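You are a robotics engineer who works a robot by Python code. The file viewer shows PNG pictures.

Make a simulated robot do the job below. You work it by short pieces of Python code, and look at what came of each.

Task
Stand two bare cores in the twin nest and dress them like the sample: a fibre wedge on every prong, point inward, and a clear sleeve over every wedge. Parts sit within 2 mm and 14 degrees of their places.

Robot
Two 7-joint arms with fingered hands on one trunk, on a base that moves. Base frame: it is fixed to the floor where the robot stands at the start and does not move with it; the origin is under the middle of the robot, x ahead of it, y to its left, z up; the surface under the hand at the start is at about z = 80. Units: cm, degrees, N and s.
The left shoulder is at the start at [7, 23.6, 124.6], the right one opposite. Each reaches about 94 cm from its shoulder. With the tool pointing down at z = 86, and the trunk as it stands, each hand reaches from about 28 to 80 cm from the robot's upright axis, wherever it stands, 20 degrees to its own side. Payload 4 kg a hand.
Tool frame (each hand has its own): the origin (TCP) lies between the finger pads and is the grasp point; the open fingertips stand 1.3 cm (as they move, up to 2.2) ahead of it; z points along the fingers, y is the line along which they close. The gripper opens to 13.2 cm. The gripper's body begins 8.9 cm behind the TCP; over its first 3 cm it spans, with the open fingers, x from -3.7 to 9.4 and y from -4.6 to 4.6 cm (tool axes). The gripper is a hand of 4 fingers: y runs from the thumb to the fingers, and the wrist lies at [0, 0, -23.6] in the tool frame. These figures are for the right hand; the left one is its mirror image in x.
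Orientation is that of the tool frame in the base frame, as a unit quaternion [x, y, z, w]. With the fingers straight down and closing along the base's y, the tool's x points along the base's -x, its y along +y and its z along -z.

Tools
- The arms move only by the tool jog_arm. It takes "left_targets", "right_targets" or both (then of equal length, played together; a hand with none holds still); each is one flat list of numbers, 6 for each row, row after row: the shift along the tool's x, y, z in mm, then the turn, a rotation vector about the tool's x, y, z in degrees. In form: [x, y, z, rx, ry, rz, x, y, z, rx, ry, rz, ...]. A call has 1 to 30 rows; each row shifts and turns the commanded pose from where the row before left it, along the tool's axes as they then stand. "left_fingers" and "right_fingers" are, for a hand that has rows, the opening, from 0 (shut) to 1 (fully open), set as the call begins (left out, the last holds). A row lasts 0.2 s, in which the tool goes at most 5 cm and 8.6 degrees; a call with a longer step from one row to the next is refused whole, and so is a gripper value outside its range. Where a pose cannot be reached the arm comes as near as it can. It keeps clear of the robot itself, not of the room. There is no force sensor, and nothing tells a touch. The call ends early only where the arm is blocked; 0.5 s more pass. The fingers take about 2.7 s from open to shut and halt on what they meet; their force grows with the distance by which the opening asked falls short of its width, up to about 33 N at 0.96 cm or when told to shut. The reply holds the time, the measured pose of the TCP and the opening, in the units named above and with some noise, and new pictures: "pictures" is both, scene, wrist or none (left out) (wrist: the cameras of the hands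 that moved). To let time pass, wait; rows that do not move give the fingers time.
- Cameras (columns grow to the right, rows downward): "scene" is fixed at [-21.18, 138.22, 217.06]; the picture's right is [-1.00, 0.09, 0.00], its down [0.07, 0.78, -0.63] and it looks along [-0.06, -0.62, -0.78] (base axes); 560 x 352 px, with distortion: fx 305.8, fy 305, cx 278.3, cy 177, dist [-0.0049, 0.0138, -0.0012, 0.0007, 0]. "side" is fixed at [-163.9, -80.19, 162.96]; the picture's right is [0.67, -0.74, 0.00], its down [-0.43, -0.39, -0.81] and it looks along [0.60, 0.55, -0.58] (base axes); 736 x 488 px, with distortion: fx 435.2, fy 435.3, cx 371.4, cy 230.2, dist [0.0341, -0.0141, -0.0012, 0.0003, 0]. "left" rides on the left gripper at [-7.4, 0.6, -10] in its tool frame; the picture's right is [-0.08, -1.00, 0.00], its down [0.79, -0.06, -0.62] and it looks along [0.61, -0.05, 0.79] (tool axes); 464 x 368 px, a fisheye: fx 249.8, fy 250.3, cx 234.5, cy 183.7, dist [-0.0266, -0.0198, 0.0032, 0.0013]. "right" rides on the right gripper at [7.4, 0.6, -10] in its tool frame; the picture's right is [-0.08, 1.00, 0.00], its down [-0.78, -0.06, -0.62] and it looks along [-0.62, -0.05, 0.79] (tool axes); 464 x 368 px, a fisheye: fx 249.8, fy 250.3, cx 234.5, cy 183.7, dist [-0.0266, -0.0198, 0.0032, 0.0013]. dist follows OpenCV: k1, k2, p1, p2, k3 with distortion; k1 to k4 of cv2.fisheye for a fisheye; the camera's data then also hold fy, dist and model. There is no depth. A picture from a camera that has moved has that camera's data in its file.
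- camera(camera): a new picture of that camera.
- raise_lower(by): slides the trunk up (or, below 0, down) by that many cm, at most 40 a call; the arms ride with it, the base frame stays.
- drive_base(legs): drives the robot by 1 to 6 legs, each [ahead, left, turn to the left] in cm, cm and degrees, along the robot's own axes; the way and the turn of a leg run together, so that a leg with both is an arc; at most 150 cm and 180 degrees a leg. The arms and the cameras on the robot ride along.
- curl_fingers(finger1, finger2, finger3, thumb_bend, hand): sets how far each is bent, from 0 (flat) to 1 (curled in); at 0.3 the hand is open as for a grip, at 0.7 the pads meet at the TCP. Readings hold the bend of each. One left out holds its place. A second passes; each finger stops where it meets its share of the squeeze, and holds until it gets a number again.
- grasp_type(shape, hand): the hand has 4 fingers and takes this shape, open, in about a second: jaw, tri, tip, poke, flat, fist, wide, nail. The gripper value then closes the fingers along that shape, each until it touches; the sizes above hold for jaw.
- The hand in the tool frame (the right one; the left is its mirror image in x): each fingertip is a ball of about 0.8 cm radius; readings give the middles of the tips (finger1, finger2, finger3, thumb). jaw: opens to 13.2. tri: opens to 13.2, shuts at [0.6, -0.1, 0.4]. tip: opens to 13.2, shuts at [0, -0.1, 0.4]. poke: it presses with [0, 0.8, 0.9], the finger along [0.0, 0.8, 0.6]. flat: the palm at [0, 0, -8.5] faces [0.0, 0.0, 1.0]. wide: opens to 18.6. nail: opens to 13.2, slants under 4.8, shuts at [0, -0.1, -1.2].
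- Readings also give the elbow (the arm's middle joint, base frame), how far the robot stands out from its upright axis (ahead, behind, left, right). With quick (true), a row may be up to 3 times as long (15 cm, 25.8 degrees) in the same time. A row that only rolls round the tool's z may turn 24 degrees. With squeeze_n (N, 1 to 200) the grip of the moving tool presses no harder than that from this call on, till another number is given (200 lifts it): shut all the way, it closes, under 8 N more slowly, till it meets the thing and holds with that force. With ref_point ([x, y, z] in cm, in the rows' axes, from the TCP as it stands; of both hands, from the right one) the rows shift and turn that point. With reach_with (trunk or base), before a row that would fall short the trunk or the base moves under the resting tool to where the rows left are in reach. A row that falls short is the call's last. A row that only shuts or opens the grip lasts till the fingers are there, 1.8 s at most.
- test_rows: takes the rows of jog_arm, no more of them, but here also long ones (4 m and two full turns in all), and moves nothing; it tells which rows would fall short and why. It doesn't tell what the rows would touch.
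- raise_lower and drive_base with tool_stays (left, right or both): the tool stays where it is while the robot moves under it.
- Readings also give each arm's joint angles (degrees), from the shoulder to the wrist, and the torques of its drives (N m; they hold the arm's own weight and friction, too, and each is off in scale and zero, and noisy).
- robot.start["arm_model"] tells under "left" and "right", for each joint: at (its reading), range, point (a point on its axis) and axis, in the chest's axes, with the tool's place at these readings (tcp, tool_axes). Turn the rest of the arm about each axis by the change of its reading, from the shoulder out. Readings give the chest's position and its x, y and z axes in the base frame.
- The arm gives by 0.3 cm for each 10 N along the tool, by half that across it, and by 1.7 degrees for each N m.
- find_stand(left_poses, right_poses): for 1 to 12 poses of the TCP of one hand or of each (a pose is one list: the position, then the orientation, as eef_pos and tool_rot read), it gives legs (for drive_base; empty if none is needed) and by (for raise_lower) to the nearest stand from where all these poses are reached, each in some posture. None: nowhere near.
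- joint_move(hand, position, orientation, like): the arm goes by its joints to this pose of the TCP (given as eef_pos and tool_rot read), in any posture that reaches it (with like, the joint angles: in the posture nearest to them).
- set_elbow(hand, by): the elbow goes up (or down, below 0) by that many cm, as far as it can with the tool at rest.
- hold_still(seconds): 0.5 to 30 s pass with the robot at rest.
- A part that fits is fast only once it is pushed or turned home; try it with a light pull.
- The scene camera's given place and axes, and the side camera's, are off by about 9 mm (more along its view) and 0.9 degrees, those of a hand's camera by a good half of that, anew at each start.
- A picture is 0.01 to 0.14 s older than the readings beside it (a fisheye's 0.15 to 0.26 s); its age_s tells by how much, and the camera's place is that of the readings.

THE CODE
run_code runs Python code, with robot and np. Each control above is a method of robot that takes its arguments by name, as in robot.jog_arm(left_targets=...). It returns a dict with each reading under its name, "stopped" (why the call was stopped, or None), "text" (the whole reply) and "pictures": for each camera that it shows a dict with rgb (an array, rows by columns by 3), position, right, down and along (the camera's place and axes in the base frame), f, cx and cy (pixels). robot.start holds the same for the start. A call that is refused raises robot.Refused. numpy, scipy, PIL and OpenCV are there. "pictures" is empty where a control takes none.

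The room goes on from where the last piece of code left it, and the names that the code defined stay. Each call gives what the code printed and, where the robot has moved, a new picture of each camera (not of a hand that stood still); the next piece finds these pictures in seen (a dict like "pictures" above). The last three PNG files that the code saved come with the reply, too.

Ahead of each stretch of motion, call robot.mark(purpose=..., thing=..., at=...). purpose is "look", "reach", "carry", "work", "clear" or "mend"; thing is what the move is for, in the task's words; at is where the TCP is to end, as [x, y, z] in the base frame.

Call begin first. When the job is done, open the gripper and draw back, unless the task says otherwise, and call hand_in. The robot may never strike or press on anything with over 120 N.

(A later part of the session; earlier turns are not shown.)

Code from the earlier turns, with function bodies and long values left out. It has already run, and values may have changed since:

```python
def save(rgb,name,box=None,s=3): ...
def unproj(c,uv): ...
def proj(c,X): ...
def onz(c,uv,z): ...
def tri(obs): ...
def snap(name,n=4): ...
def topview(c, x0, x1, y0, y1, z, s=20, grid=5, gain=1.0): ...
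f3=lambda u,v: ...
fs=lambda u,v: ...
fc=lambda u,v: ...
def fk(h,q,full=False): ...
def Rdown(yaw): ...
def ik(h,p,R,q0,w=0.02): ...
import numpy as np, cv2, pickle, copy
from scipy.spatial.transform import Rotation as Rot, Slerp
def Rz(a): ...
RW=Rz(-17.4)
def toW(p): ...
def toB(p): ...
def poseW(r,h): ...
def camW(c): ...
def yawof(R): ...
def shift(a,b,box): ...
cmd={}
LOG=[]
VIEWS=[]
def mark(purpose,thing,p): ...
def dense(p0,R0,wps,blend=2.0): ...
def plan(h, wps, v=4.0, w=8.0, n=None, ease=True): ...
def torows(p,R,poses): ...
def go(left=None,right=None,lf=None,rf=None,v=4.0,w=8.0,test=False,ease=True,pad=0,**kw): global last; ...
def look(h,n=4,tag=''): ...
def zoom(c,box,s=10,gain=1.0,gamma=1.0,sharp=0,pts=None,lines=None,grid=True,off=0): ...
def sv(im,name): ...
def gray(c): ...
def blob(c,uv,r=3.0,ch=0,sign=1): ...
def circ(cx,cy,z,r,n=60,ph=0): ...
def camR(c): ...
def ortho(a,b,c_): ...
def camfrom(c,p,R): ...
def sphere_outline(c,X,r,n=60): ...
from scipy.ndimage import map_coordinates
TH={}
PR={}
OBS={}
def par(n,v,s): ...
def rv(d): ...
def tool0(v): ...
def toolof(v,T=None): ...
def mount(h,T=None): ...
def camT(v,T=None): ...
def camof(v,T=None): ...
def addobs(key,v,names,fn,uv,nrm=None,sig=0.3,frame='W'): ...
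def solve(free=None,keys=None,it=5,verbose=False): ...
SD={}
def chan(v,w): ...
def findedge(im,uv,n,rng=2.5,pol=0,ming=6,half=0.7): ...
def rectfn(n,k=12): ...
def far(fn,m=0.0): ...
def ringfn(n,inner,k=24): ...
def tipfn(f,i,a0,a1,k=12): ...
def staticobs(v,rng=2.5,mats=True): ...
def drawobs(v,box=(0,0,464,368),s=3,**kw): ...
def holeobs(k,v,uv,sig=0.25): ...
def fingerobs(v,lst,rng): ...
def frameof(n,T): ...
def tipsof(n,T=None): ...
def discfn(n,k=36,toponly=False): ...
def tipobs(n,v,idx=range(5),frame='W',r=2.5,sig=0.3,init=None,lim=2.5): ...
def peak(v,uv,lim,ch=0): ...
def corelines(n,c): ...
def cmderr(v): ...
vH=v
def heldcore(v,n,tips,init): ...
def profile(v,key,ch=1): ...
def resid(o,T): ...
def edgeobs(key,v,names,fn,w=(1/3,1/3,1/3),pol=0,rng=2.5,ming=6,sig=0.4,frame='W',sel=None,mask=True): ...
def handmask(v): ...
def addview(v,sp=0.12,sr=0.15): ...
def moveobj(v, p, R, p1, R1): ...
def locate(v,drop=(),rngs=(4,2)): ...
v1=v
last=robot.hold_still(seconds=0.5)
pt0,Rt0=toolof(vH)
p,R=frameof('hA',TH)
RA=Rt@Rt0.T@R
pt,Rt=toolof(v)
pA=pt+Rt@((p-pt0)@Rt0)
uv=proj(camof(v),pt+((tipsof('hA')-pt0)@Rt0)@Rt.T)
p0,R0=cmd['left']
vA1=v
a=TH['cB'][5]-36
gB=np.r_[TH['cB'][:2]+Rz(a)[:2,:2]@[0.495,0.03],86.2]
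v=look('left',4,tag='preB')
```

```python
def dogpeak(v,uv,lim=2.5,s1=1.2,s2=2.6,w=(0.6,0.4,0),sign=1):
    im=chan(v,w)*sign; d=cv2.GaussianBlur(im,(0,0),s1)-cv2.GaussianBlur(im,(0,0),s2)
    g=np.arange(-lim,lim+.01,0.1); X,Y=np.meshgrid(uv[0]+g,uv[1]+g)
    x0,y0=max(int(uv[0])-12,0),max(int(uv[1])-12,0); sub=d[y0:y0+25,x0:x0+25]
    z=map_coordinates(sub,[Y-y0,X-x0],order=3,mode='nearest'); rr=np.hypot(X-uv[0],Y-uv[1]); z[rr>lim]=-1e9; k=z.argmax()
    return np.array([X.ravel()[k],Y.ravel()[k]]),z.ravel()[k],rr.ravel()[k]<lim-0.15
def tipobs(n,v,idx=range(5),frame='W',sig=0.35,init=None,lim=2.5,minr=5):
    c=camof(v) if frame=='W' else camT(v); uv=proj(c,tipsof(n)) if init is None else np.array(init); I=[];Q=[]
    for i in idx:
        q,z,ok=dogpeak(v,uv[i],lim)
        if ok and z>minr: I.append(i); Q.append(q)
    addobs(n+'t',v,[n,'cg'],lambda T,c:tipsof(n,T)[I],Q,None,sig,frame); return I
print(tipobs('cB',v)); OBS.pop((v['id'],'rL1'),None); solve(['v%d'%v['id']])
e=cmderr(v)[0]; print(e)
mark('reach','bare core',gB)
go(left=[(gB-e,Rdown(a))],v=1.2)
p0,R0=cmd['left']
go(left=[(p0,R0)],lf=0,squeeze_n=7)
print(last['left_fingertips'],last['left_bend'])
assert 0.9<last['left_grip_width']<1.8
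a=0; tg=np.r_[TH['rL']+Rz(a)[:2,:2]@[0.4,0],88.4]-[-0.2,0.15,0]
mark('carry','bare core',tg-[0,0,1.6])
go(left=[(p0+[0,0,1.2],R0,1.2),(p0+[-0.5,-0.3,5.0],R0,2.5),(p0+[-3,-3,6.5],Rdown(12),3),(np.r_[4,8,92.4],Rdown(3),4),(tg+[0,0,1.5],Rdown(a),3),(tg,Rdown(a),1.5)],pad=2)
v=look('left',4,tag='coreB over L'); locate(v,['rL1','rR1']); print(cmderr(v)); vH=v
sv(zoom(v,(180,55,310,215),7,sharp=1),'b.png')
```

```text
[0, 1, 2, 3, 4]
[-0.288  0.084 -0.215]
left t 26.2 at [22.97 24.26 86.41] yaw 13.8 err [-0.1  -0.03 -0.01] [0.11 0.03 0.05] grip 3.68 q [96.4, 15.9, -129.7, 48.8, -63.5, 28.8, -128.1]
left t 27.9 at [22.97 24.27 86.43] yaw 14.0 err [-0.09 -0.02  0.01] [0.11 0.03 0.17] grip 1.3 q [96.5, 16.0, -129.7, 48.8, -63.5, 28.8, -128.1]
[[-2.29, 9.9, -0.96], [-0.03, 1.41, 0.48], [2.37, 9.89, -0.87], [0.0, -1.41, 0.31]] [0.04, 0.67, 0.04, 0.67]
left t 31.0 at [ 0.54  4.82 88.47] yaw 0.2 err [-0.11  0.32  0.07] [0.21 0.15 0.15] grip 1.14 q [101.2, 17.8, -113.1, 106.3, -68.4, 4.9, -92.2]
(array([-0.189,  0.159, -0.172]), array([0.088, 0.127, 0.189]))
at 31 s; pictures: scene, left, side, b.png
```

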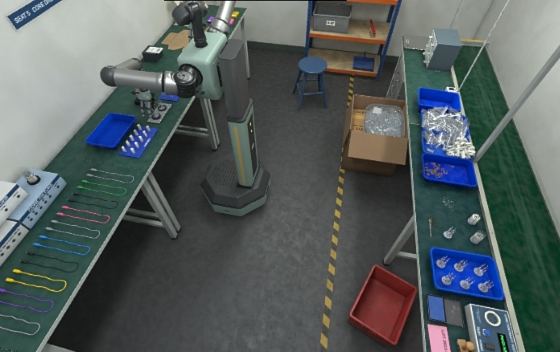

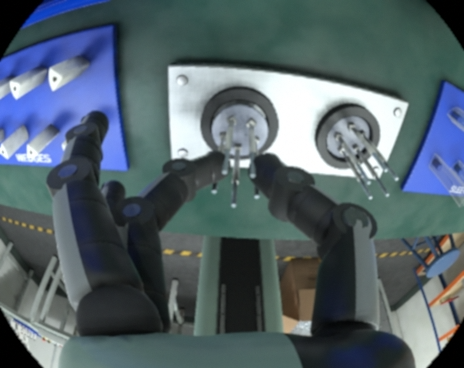

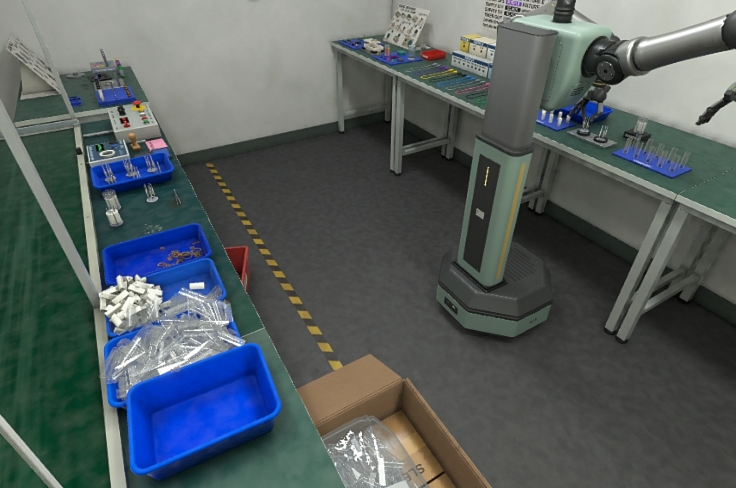

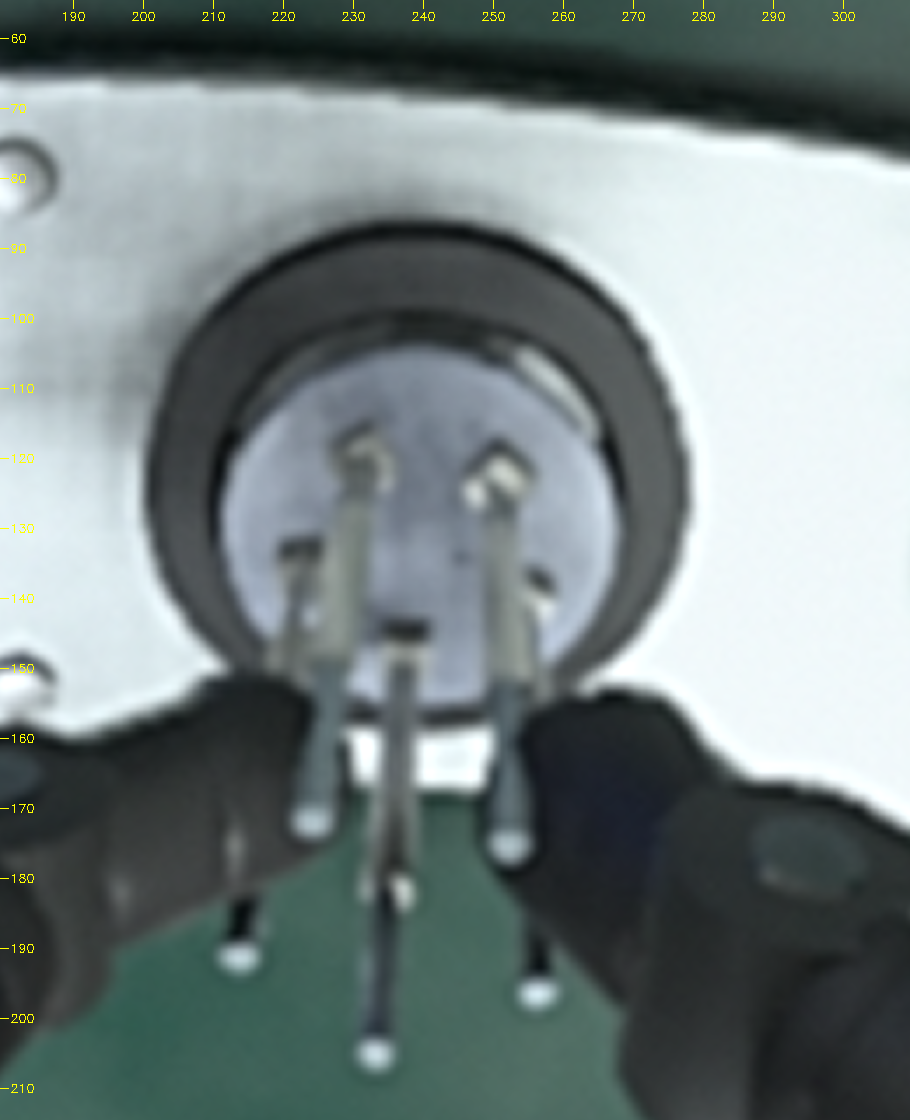

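```python
heldcore(v,'hB',[(224.2,172),(213.6,191.2),(233.1,205.1),(256.2,196.4),(252.3,175.4)],[0,4.65,82.5,0,0,32])
print(resid(OBS[(v['id'],'hBt')],TH))
p,R=frameof('hB',TH)
tp,tR=moveobj(vH,p,R,np.r_[TH['rL'],82.1],Rz(TH['hB'][5]))
print(tp-cmd['left'][0])
go(left=[(tp,tR)],v=0.5,pad=2)
v=look('left',4,tag='coreB mouth'); locate(v,['rL1','rR1'])
pt0,Rt0=toolof(vH); pt,Rt=toolof(v); pB=pt+Rt@((p-pt0)@Rt0); print(pB,(Rt@Rt0.T@R)[:,2],TH['rL'],cmderr(v))
uv=proj(camof(v),pt+((tipsof('hB')-pt0)@Rt0)@Rt.T)
sv(zoom(v,(190,70,300,215),8,sharp=1,pts=uv,lines=[(proj(camof(v),circ(*TH['rL'],81.85,2.17)),(0,255,0))]),'b.png')
```

```text
hB [-0.103  4.61  82.214 -2.233 -0.062 33.653] [0.02  0.008 0.034 0.091 0.133 0.382] in tool [ 0.555 -0.06   6.015] axis [ 0.003  0.04  -0.999] tool [ 0.465  4.663 88.228]
[ 0.082 -0.041  0.159  0.043  0.059 -0.037 -0.148  0.008 -0.118  0.074]
[ 0.163 -0.191 -0.117]
left t 31.9 at [ 0.62  4.47 88.29] yaw 0.1 err [-0.2   0.16  0.01] [0.05 0.17 0.15] grip 1.14 q [101.4, 15.5, -113.4, 104.6, -69.9, 5.6, -91.6]
[ 0.087  4.618 82.233] [-0.     0.002  1.   ] [0.054 4.654] (array([-0.157,  0.137, -0.039]), array([-0.035,  0.101,  0.201]))
at 32 s; pictures: scene, side, b.png
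```

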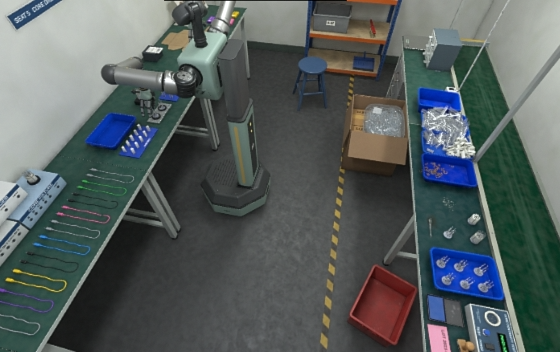

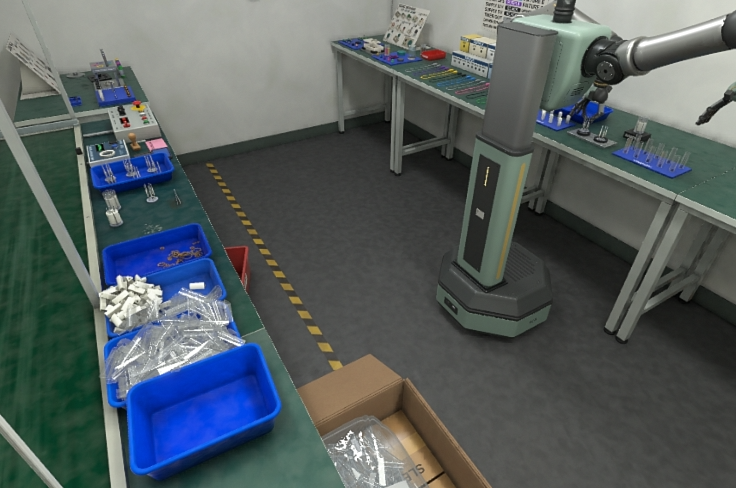

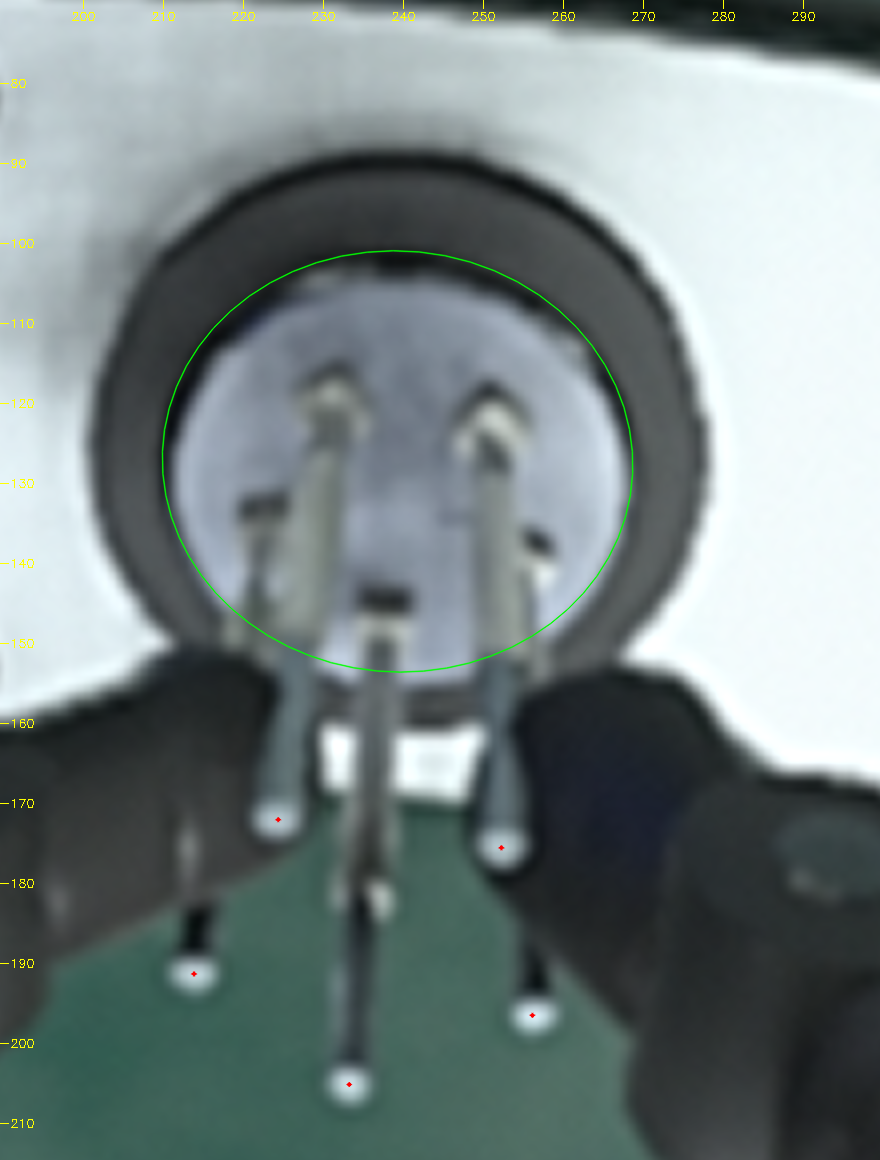

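```python
p0,R0=cmd['left']
mark('carry','bare core',p0+[0,0,-1.08])
go(left=[(p0+[-0.03,0.03,-1.08],R0)],v=0.4,ease=False)
mark('clear','bare core',cmd['left'][0])
go(left=[cmd['left']],lf=0.25,pad=2)
v=look('left',8,tag='coreB released'); locate(v,['rL1','rR1']); vB1=v; print(cmderr(v))
# cores in the nest
par('nR',np.r_[TH['rR'],81.15,0,0,12.5],[.3,.3,.3,.05,.05,10]); par('nL',np.r_[TH['rL'],81.15,0,0,33.6],[.3,.3,.3,.05,.05,10])
addobs('nRt',vA1,['nR','cg'],lambda T,c:tipsof('nR',T),[(241.6,155.5),(217,170.2),(226,192.8),(253.8,193.5),(264.6,171.3)],None,0.35)
solve(['nR'])
for vv in (vH,v): print(tipobs('nR',vv))
print(tipobs('nL',v,lim=3))
solve(['nR','nL']); print(TH['nR'],TH['nL'])
sv(zoom(v,(190,70,420,235),6,sharp=1,lines=corelines('nR',camof(v))+corelines('nL',camof(v))),'b.png')
sv(zoom(v,(0,30,130,190),7,sharp=1),'a.png')
```

```text
left t 33.0 at [ 0.56  4.46 87.17] yaw 0.1 err [-0.23  0.12 -0.03] [0.05 0.17 0.15] grip 1.15 q [100.3, 15.2, -114.0, 104.2, -69.2, 4.5, -91.9]
left t 34.7 at [ 0.62  4.42 87.15] yaw 0.1 err [-0.17  0.07 -0.05] [0.05 0.17 0.15] grip 3.46 q [100.2, 15.2, -114.1, 104.2, -69.2, 4.4, -91.8]
(array([-0.286,  0.14 , -0.16 ]), array([-0.066,  0.001,  0.167]))
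[0, 1, 2, 3, 4]
[0, 1, 3, 4]
[1, 2, 3, 4]
[ 0.085 -4.336 81.215  0.002  0.003 13.373] [-0.012  4.682 81.186  0.    -0.    34.198]
at 35 s; pictures: scene, left, side, b.png, a.png
```

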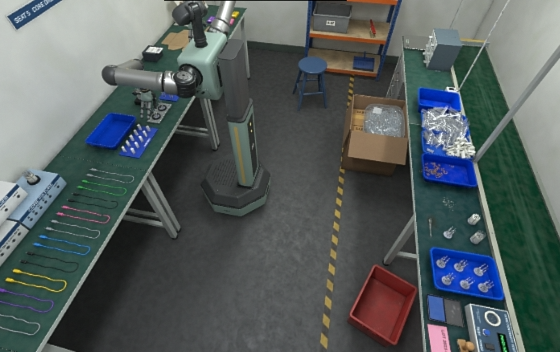

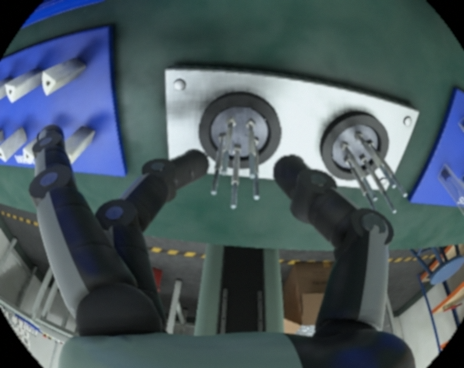

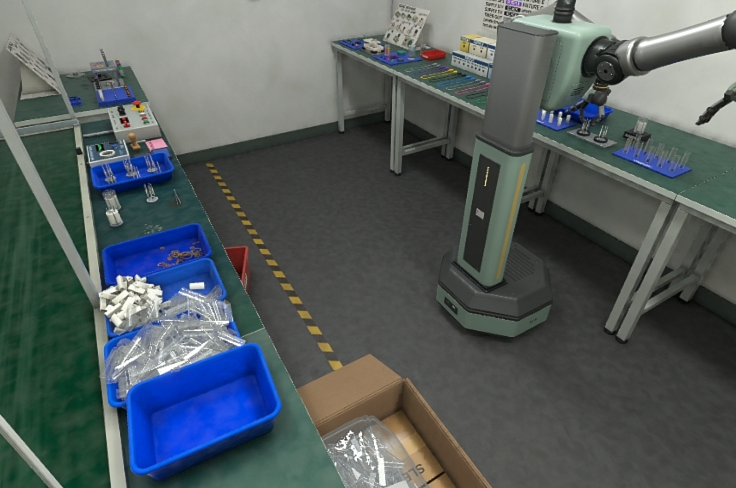

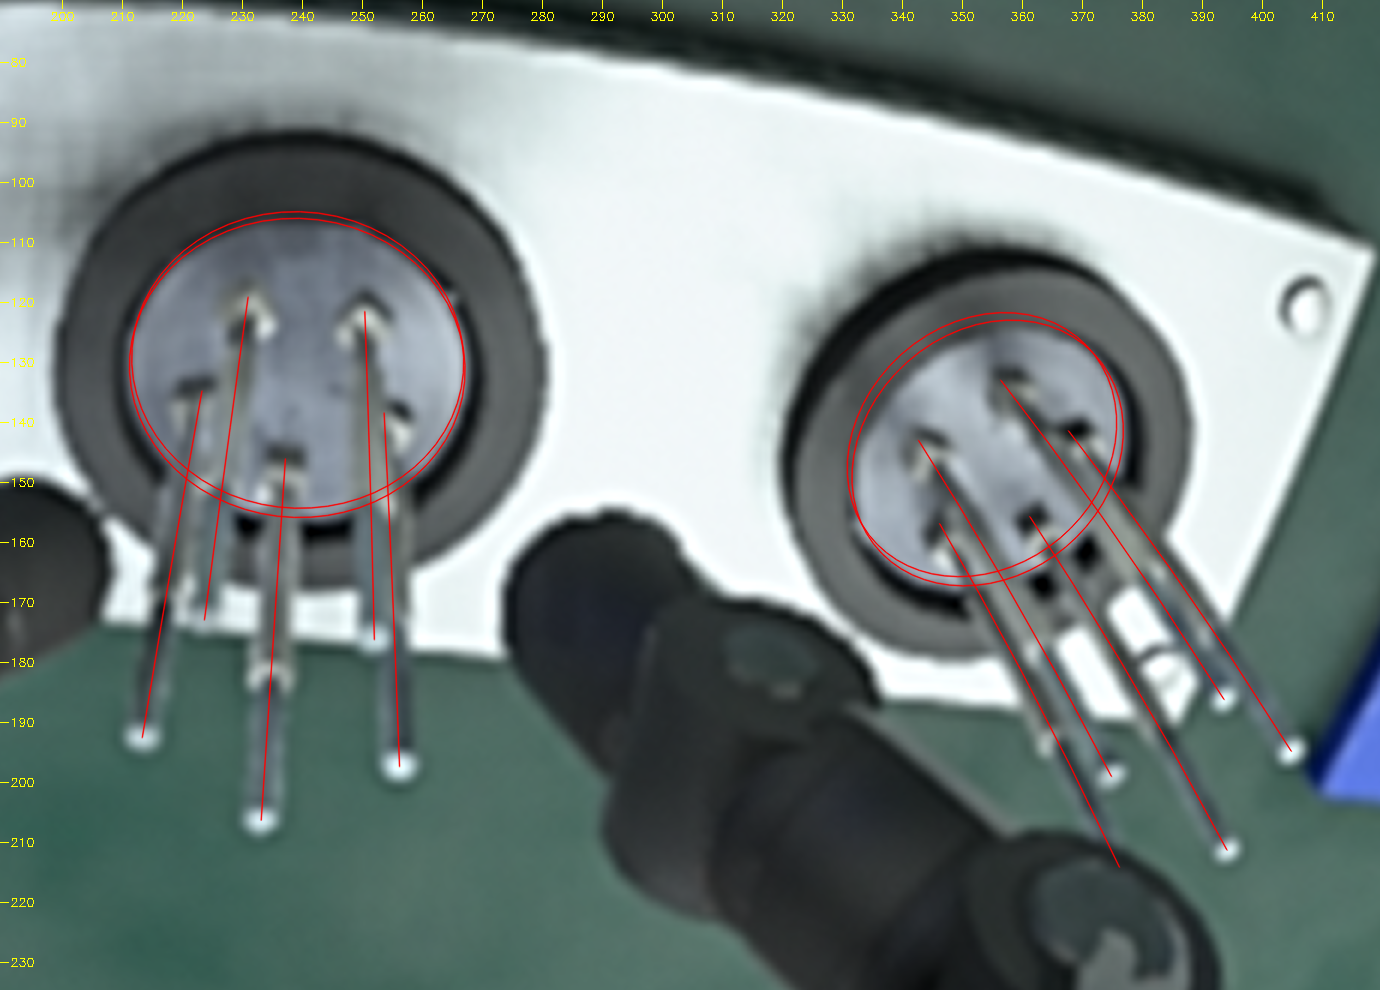

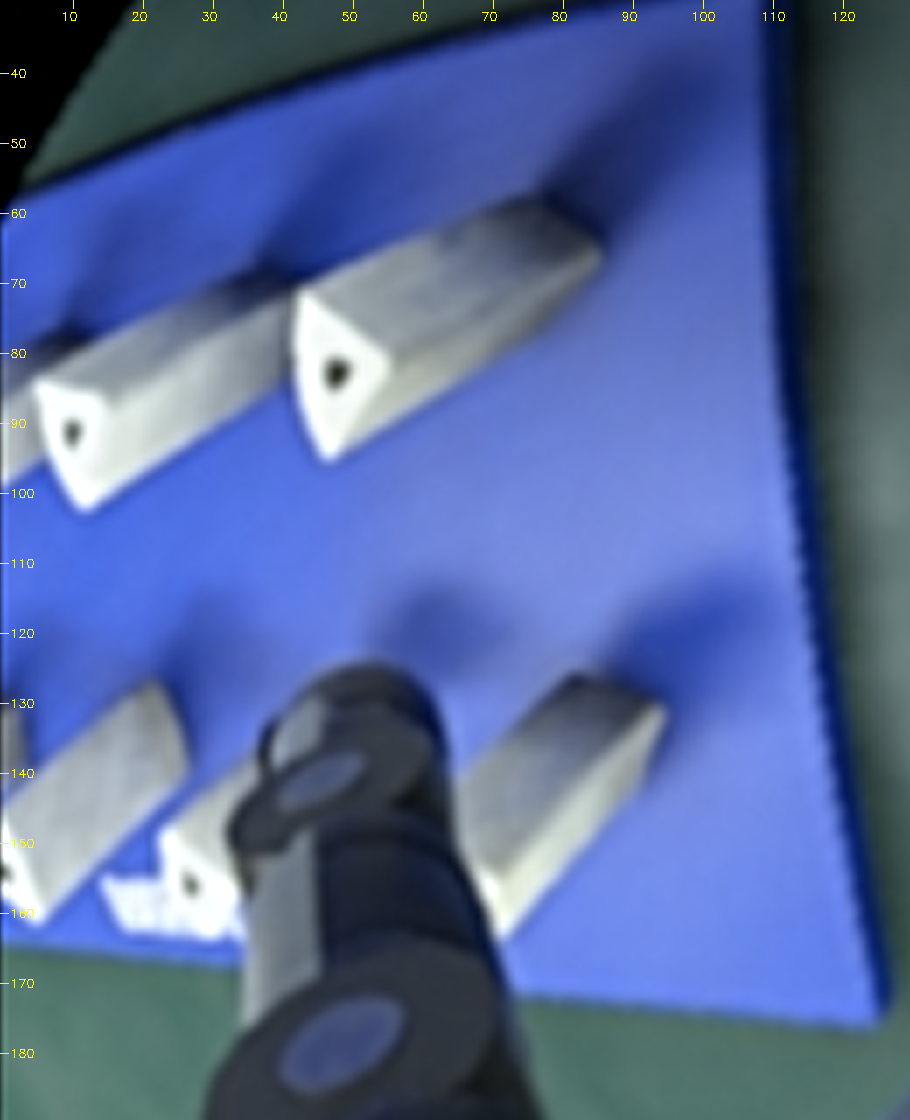

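```python
def patch(c,ctr,z,half=1.5,s=60,sharp=1.0,gain=1,lines=None,off=0):
    d=dict(c); im=c['rgbf']; d['rgbf']=(im+sharp*(im-cv2.GaussianBlur(im,(0,0),1.3))-off)
    o=topview(d,ctr[0]-half,ctr[0]+half,ctr[1]-half,ctr[1]+half,z,s,grid=0,gain=gain)
    for l in (lines or []):
        col=(255,0,0)
        if isinstance(l,tuple): l,col=l
        l=np.asarray(l); q=np.stack([(ctr[1]+half-l[:,1])*s-.5,(ctr[0]+half-l[:,0])*s-.5],1)
        cv2.polylines(o,[np.round(q*16).astype(np.int32)],False,col,1,cv2.LINE_AA,4)
    return o
def tile(ims,n):
    h=max(i.shape[0] for i in ims); w=max(i.shape[1] for i in ims)
    ims=[np.pad(i,((0,h-i.shape[0]+2),(0,w-i.shape[1]+2),(0,0))) for i in ims]
    while len(ims)%n: ims.append(np.zeros_like(ims[0]))
    return np.vstack([np.hstack(ims[i:i+n]) for i in range(0,len(ims),n)])
def lab(im,t): cv2.putText(im,t,(3,14),0,0.5,(255,255,0),1); return im
TH['w9'][:2]=[4.85,37.63]
ims=[]
for v in (VIEWS[0],VIEWS[2],VIEWS[6],vH):
    for k in (9,8,7,6,5,4,3,2,1,0): ims.append(lab(patch(camof(v),TH['w%d'%k],TH['wz'][0],1.4,50),'v%d w%d'%(v['id'],k)))
sv(tile(ims,10),'a.png')
sv(tile([patch(camof(vB1),TH['w5'],TH['wz'][0],1.4,200),patch(camof(vB1),TH['w6'],TH['wz'][0],1.4,200)],2),'b.png'); print(TH['wz'])
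```

```text
[84.613]
at 35 s; pictures: a.png, b.png
```

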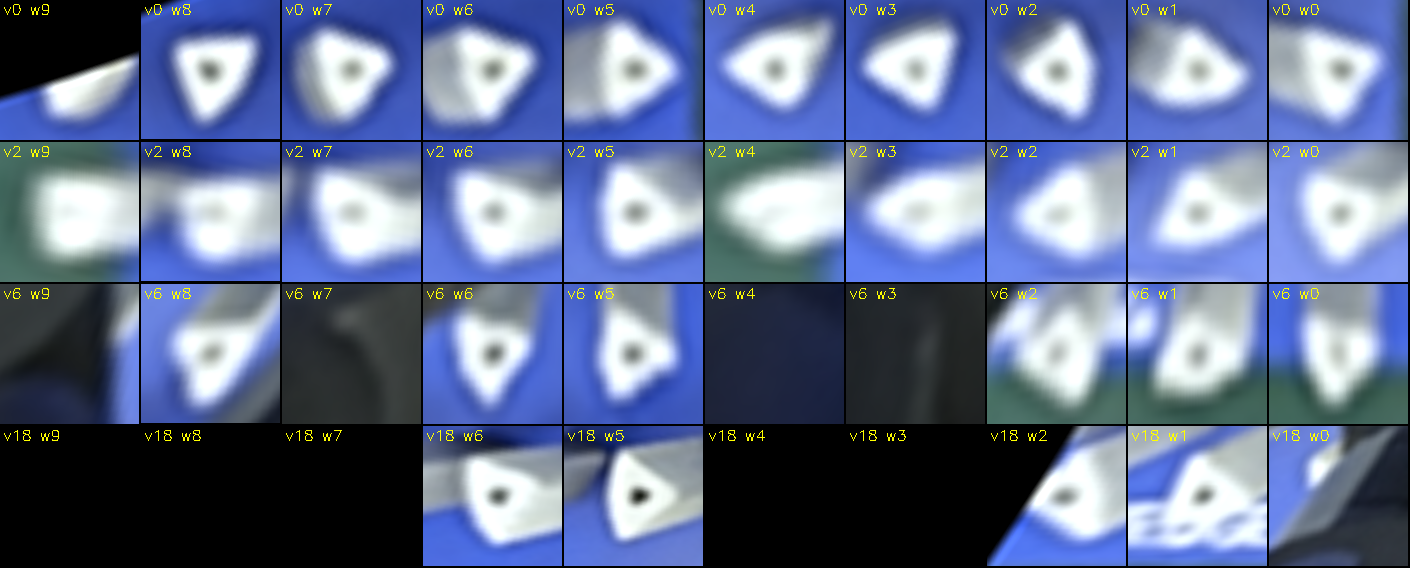

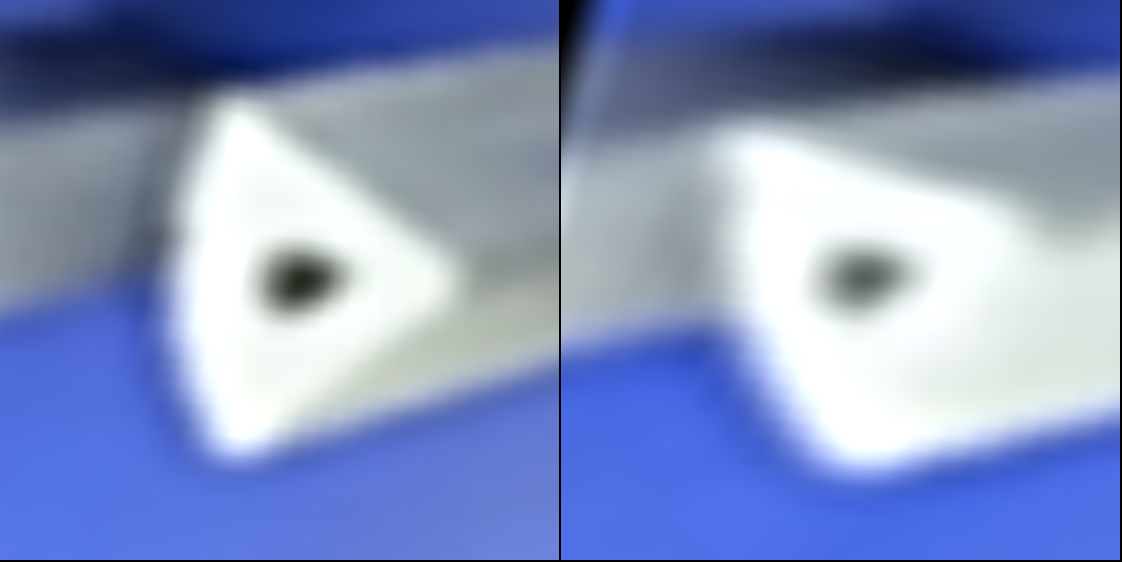

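```python
v=VIEWS[14]; print(v['tag'])
cv_=camof(VIEWS[1]); 
ims=[topview(cv_,-6,9,-41,-14,z,45,grid=5,gain=1.8) for z in(80.6,87.4)]
sv(np.vstack(ims),'a.png')
sv(zoom(v,(335,75,464,240),7,sharp=1),'b.png')
def chestW(r):
    return toW(r['chest position']),RW.T@np.array(r['chest axes']).T
def ikW(h,p,R,q0):
    pc,Rc=chestW(last); return ik(h,(np.array(p)-pc)@Rc,Rc.T@R,np.array(q0,float))
def Robs(h,yaw,t):
    # tool leaning so that its camera looks along azimuth yaw, tilted up by t
    R=Rdown(yaw if h=='right' else yaw+180); ax=Rz(yaw)@[0,-1,0]
    return Rot.from_rotvec(ax*np.radians(t)).as_matrix()@R
for yaw,t,cp in((60,25,(-14,-24.2,96)),(60,15,(-14,-24.2,98)),(60,35,(-14,-24.2,95))):
    R=Robs('right',yaw,t); p=np.array(cp)-R@mount('right')[0]
    print(p,R[:,2])
    for q0 in([95,13,-118,97,-63,2,90],[80,50,-100,120,-63,2,90],last['right_joint angles']):
        q,e=ikW('right',p,R,q0); print('  ',q.round(),round(e,2),fk('right',q,True)[2][3].round())
    print(go(right=[(p+[0,-8,6],R),(p,R)],test=True)[:400])
```

```text
coreA mouth3
[ -8.535 -15.61   90.227] [ 0.211  0.366 -0.906]
   [ 82.  65. -95. 142. -60. -18.   9.] 0.0 [ 24. -53.  -3.]
   [ 82.  65. -95. 142. -60. -18.   9.] 0.0 [ 24. -53.  -3.]
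   [ 82.  65. -95. 142. -60. -18.   9.] 0.0 [ 24. -53.  -3.]
every row is in reach
right fingertips at the last pose, as now bent (base frame): [[23.7, -38.1, 89.0], [25.3, -36.6, 90.0], [26.8, -35.2, 90.9], [35.3, -47.6, 90.0]]
[ -9.114 -16.612  90.548] [ 0.129  0.224 -0.966]
   [  99.   54. -110.  140.  -64.  -12.   22.] 0.0 [ 29. -50.   3.]
   [  99.   54. -110.  140.  -64.  -12.   22.] 0.0 [ 29. -50.   3.]
   [-57. 137.  39. 141. -41. -10.  24.] 0.0 [ 30. -45.  13.]
every row is in reach
right fingertips at the last pose, as now bent (base frame): [[22.7, -39.0, 89.7], [24.3, -37.5, 90.3], [26.0, -36.0, 90.9], [34.4, -48.5, 90.3]]
[ -8.111 -14.875  91.081] [ 0.287  0.497 -0.819]
   [ 58.  73. -75. 143. -51. -19.  -4.] 0.0 [ 18. -56.  -6.]
   [ 58.  73. -75. 143. -51. -19.  -4.] 0.0 [ 18. -56.  -6.]
   [ 58.  73. -75. 143. -51. -19.  -4.] 0.0 [ 18. -56.  -6.]
every row is in reach
right fingertips at the last pose, as now bent (base frame): [[24.5, -37.3, 89.5], [25.9, -36.0, 90.8], [27.3, -34.8, 92.2], [36.0, -47.0, 90.9]]
at 35 s; pictures: scene, side, a.png, b.png
```

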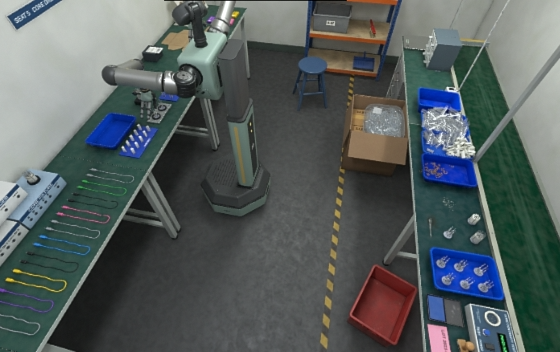

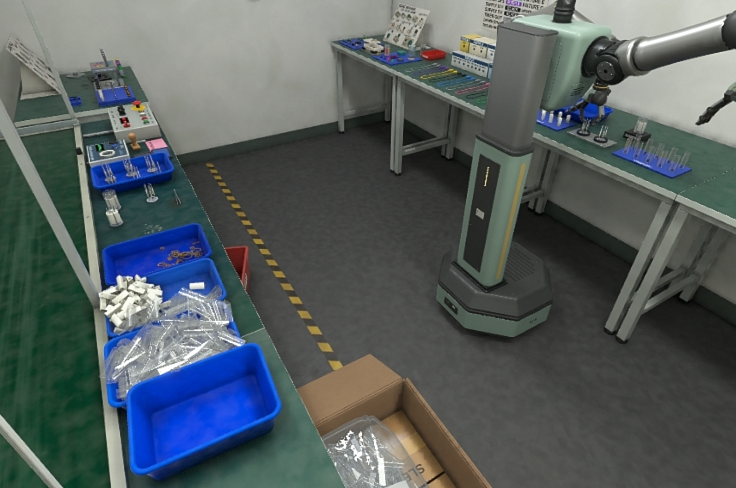

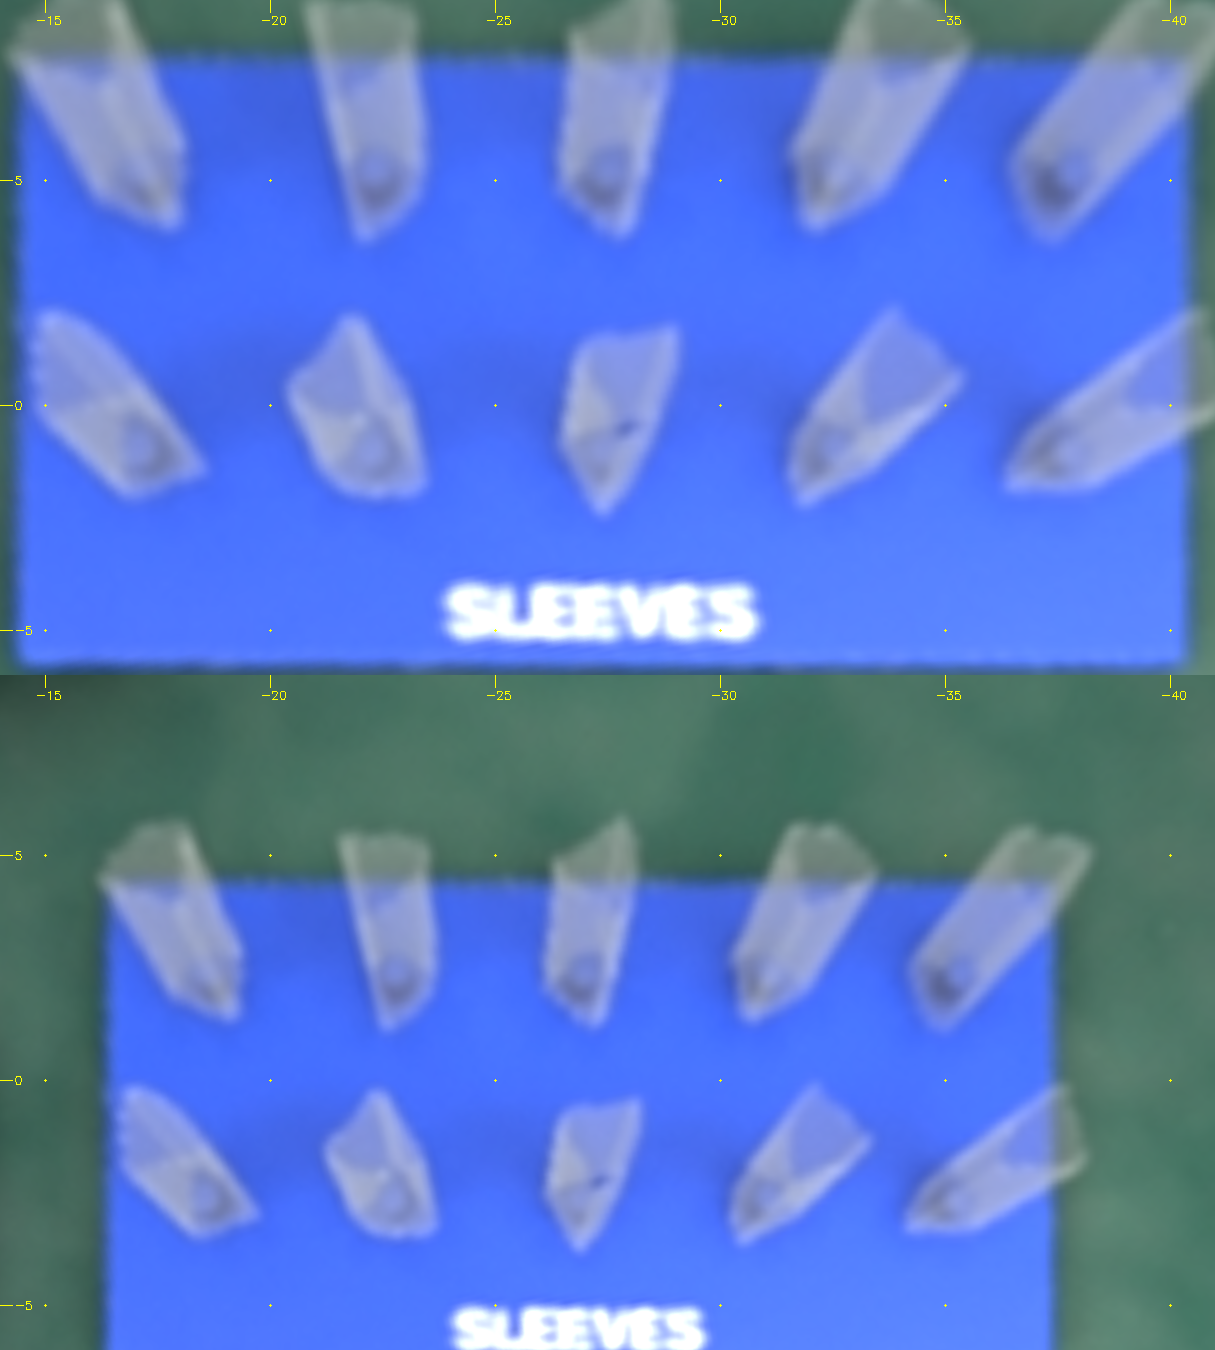

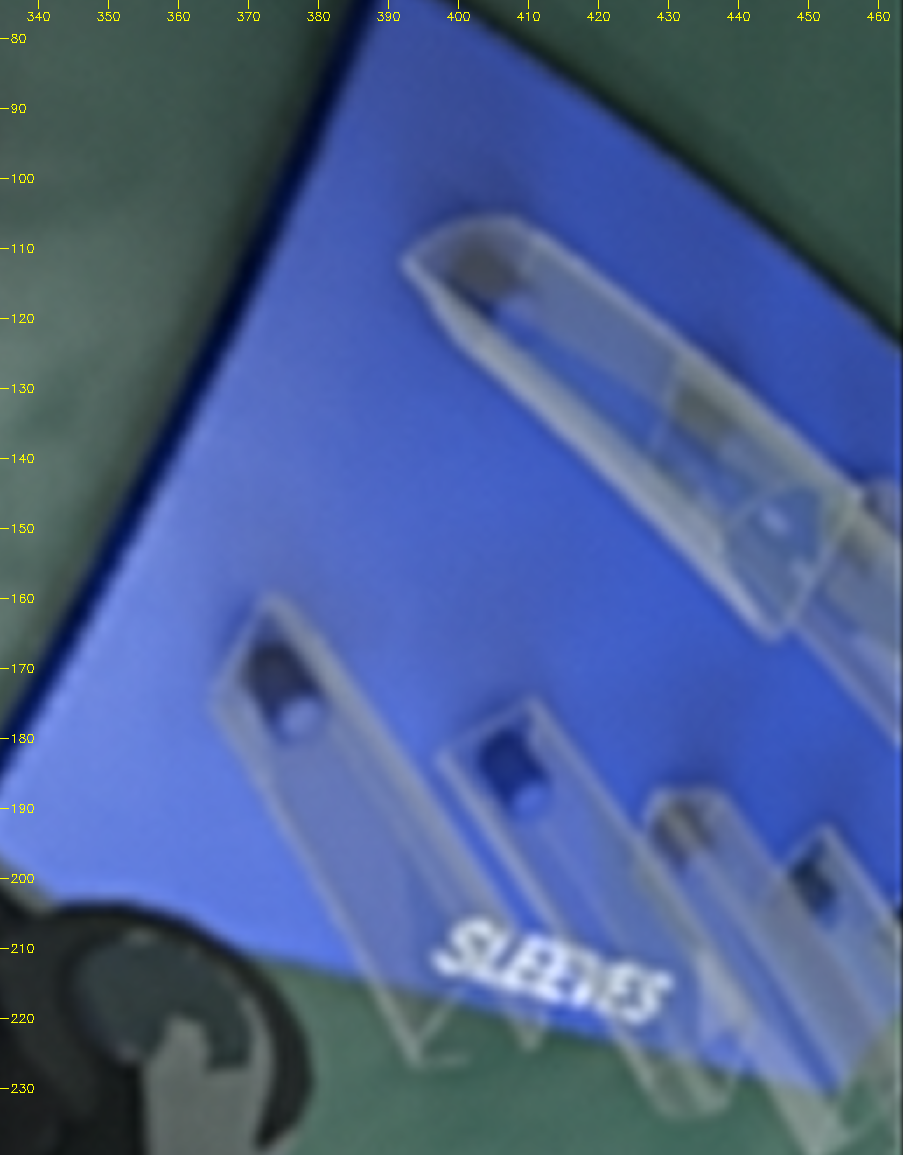

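```python
lib5=r'''
par('wg',[0.80,0.33,0.90,0.63,4.0],[.1,.1,.1,.1,.1])  # apex, corner back, half width, back, height
def sector(g,nb=4):
    a,b,w,bk=g[:4]; h=bk-b; Rr=(w*w+h*h)/(2*h); t=np.linspace(1,-1,nb+1)*np.arcsin(w/Rr)
    return np.vstack([[a,0],np.stack([Rr-bk-Rr*np.cos(t),Rr*np.sin(t)],1)])   # counter-clockwise
def wframe(n,T):
    q=T[n]
    if len(q)==3: return np.r_[q[:2],T['wz'][0]-T['wg'][4]] if n[0]=='w' else np.r_[q[:2],T['sz'][0]],Rz(q[2])
    return frameof(n,T)
def prism(n,gname,T=None):
    T=T or TH; p,R=wframe(n,T); g=T[gname]; V=np.c_[sector(g),np.zeros(6)]
    return p+V@R.T,p+(V+[0,0,g[4]])@R.T
def prismlines(n,gname,c,T=None,col=(255,0,0),F=None):
    B,Tp=prism(n,gname,T)
    if F is not None: B,Tp=F(B),F(Tp)
    L=[proj(c,np.vstack([X,X[:1]])) for X in(B,Tp)]+[proj(c,np.linspace(B[i],Tp[i],6)) for i in(0,1,5)]
    return [(l,col) for l in L]
def softpoly(Pg,X,Y,sig):
    Q=np.roll(Pg,-1,0); d=Q-Pg; l=np.hypot(d[:,0],d[:,1]); ar=np.sign((Pg[:,0]*Q[:,1]-Pg[:,1]*Q[:,0]).sum())
    S_=6; return None
def rastmask(Pg,box,ss=6,sig=1.0):
    x0,y0,x1,y1=box; m=np.zeros(((y1-y0)*ss,(x1-x0)*ss),np.uint8)
    cv2.fillPoly(m,[np.round(((np.asarray(Pg)-[x0,y0]+.5)*ss-.5)*16).astype(np.int32)],255,cv2.LINE_8,4)
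    m=cv2.resize(m.astype(np.float32)/255,(x1-x0,y1-y0),interpolation=cv2.INTER_AREA)
    return cv2.GaussianBlur(m,(0,0),sig)
def yawscan(k,views,yaws=np.arange(0,360,5.)):
    E=np.zeros(len(yaws)); y0=TH[k][2]
    for v in views:
        c=camof(v); B,Tp=prism(k,'wg'); uv=proj(c,np.vstack([B,Tp])); box=(*np.floor(uv.min(0)-6).astype(int),*np.ceil(uv.max(0)+6).astype(int))
        if box[0]<0 or box[1]<0 or box[2]>464 or box[3]>368: continue
        sl=np.s_[box[1]:box[3],box[0]:box[2]]; ok=~handmask(v)[sl]
        if ok.mean()<0.8: continue
        I=v['rgbf'][sl]; yy,xx=np.mgrid[sl]
        hm=rastmask(proj(c,circ(*TH[k][:2],TH['wz'][0],0.19,12)),box)
        for j,y in enumerate(yaws):
            TH[k][2]=y; B,Tp=prism(k,'wg'); ub,ut=proj(c,B),proj(c,Tp)
            hull=cv2.convexHull(np.vstack([ub,ut]).astype(np.float32))[:,0]; s=rastmask(hull,box); t=rastmask(ut,box)
            A=np.stack([1-s,s-t,t,hm,(s-t)*(xx-xx.mean()),(s-t)*(yy-yy.mean()),(1-s)*(xx-xx.mean()),(1-s)*(yy-yy.mean())],-1)[ok]
            co=np.linalg.lstsq(A,I[ok],rcond=None)[0]; E[j]+=np.log(((A@co-I[ok])**2).mean())
    TH[k][2]=y0; return yaws,E
'''
exec(lib5)
for k in range(10):
    ys,E=yawscan('w%d'%k,[VIEWS[0],VIEWS[2],VIEWS[6]])
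    lm=[i for i in range(len(E)) if E[i]<E[i-1] and E[i]<=E[(i+1)%len(E)]]; lm.sort(key=lambda i:E[i])
    print(k,[(ys[i],round(E[i]-E.min(),2)) for i in lm[:4]]); TH['w%d'%k][2]=ys[lm[0]]; PR['w%d'%k][0][2]=ys[lm[0]]
ims=[]
for v in (VIEWS[0],VIEWS[2],VIEWS[6],vH):
    for k in (9,8,7,6,5,4,3,2,1,0):
        Tp=prism('w%d'%k,'wg')[1]; ims.append(lab(patch(camof(v),TH['w%d'%k],TH['wz'][0],1.4,50,lines=[np.vstack([Tp,Tp[:1]])]),'v%d w%d'%(v['id'],k)))
sv(tile(ims,10),'a.png')
```

```text
0 [(np.float64(290.0), np.float64(0.0)), (np.float64(55.0), np.float64(0.15)), (np.float64(170.0), np.float64(0.21)), (np.float64(345.0), np.float64(0.8))]
1 [(np.float64(15.0), np.float64(0.0)), (np.float64(140.0), np.float64(0.49)), (np.float64(260.0), np.float64(0.79)), (np.float64(95.0), np.float64(1.35))]
2 [(np.float64(100.0), np.float64(0.0)), (np.float64(330.0), np.float64(0.52)), (np.float64(220.0), np.float64(0.77)), (np.float64(210.0), np.float64(0.8))]
3 [(np.float64(200.0), np.float64(0.0)), (np.float64(315.0), np.float64(0.59)), (np.float64(90.0), np.float64(0.66)), (np.float64(135.0), np.float64(1.6))]
4 [(np.float64(200.0), np.float64(0.0)), (np.float64(330.0), np.float64(0.21)), (np.float64(320.0), np.float64(0.22)), (np.float64(75.0), np.float64(0.46))]
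5 [(np.float64(265.0), np.float64(0.0)), (np.float64(25.0), np.float64(0.68)), (np.float64(155.0), np.float64(0.81)), (np.float64(130.0), np.float64(1.11))]
6 [(np.float64(285.0), np.float64(0.0)), (np.float64(170.0), np.float64(0.86)), (np.float64(45.0), np.float64(0.96)), (np.float64(75.0), np.float64(1.39))]
7 [(np.float64(290.0), np.float64(0.0)), (np.float64(170.0), np.float64(0.69)), (np.float64(40.0), np.float64(0.78)), (np.float64(80.0), np.float64(1.61))]
8 [(np.float64(55.0), np.float64(0.0)), (np.float64(315.0), np.float64(0.01)), (np.float64(180.0), np.float64(0.01)), (np.float64(270.0), np.float64(0.04))]
9 [(np.float64(155.0), np.float64(0.0)), (np.float64(40.0), np.float64(0.0)), (np.float64(250.0), np.float64(0.01)), (np.float64(350.0), np.float64(0.03))]
at 35 s; pictures: a.png
```

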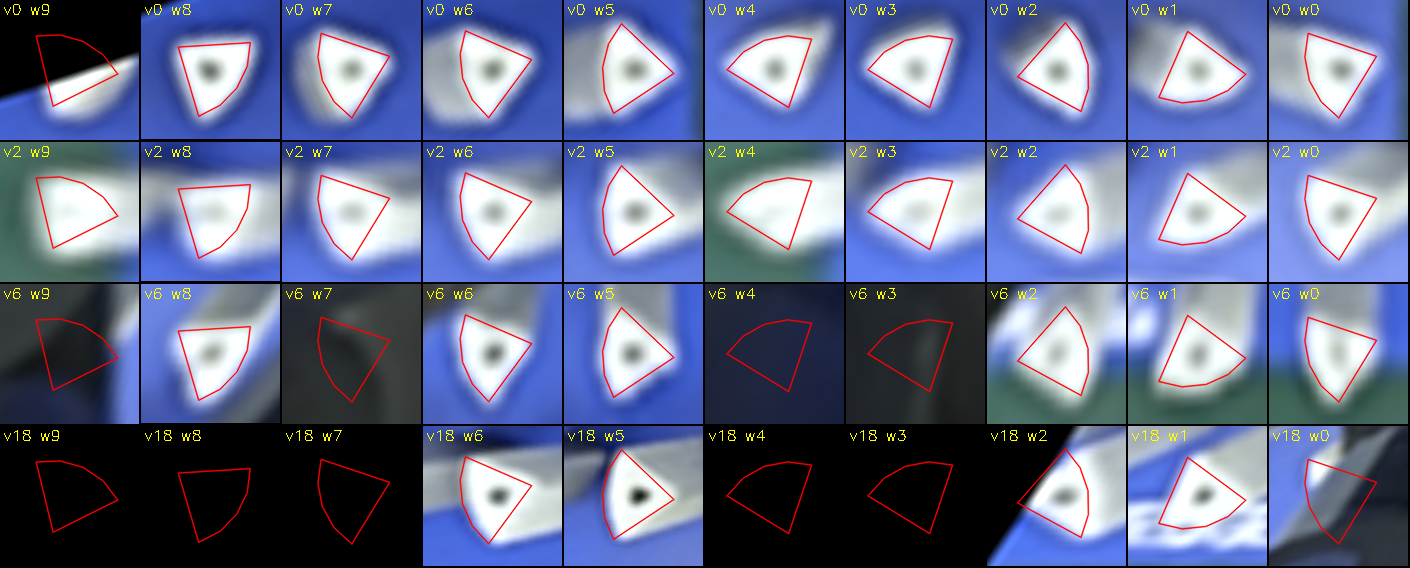

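```python
def onx(c,uv,x):
    d=unproj(c,uv); t=(x-c['position'][0])/d[:,0]; return c['position']+d*t[:,None]
c=camT(VIEWS[9]); print(VIEWS[9]['read']['left_fingertips'])
print('f2',onx(c,[(156.5,166),(115,212)],-0.95),'th',onx(c,[(319,179),(372.5,221)],-1.1),'f1',onx(c,[(49,136),(58,173)],-3.25))
c=camT(VIEWS[11]); print(VIEWS[11]['read']['left_fingertips'])
print('f2',onx(c,[(180.5,165.5),(133,209.5)],-0.95),'th',onx(c,[(298,177),(355,218)],-1.1),'f1',onx(c,[(86,130),(68,171)],-3.25))
for l in LOG[5:]: print(l['clock'],l['left_bend'],l['left_grip_width'],l['left_fingertips'][0])
```

```text
[[-2.29, 10.13, -1.03], [-0.06, 2.55, 0.45], [2.33, 10.09, -1.03], [0.03, -2.71, 0.37]]
f2 [[-0.95   3.956 -1.186]
 [-0.95   4.856 -4.277]] th [[-1.1   -3.456 -1.574]
 [-1.1   -5.253 -4.183]] f1 [[-3.25   8.572 -2.55 ]
 [-3.25   6.181 -5.063]]
[[-2.26, 7.86, 0.42], [-0.09, 1.32, 0.5], [2.3, 7.75, 0.43], [-0.04, -1.45, 0.31]]
f2 [[-0.95   2.849 -1.042]
 [-0.95   4.17  -4.052]] th [[-1.1   -2.438 -1.541]
 [-1.1   -4.423 -4.019]] f1 [[-3.25   6.676 -2.116]
 [-3.25   5.815 -4.93 ]]
18.0 [0.27, 0.67, 0.27, 0.66] 1.22 [-2.26, 7.86, 0.42]
20.0 [0.25, 0.68, 0.25, 0.66] 1.19 [-2.26, 7.95, 0.25]
21.8 [0.04, 0.59, 0.04, 0.59] 3.68 [-2.29, 9.9, -0.96]
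24.9 [0.03, 0.59, 0.03, 0.59] 3.68 [-2.29, 9.9, -0.96]
26.2 [0.03, 0.59, 0.03, 0.59] 3.68 [-2.29, 9.9, -0.96]
27.9 [0.04, 0.67, 0.04, 0.67] 1.3 [-2.29, 9.9, -0.96]
31.0 [0.26, 0.67, 0.27, 0.67] 1.14 [-2.28, 7.89, 0.26]
31.9 [0.26, 0.67, 0.27, 0.67] 1.14 [-2.28, 7.89, 0.26]
33.0 [0.26, 0.67, 0.27, 0.67] 1.15 [-2.28, 7.89, 0.26]
34.7 [0.02, 0.6, 0.01, 0.6] 3.46 [-2.23, 10.25, -1.26]
at 35 s; pictures: none, as the robot has not moved
```

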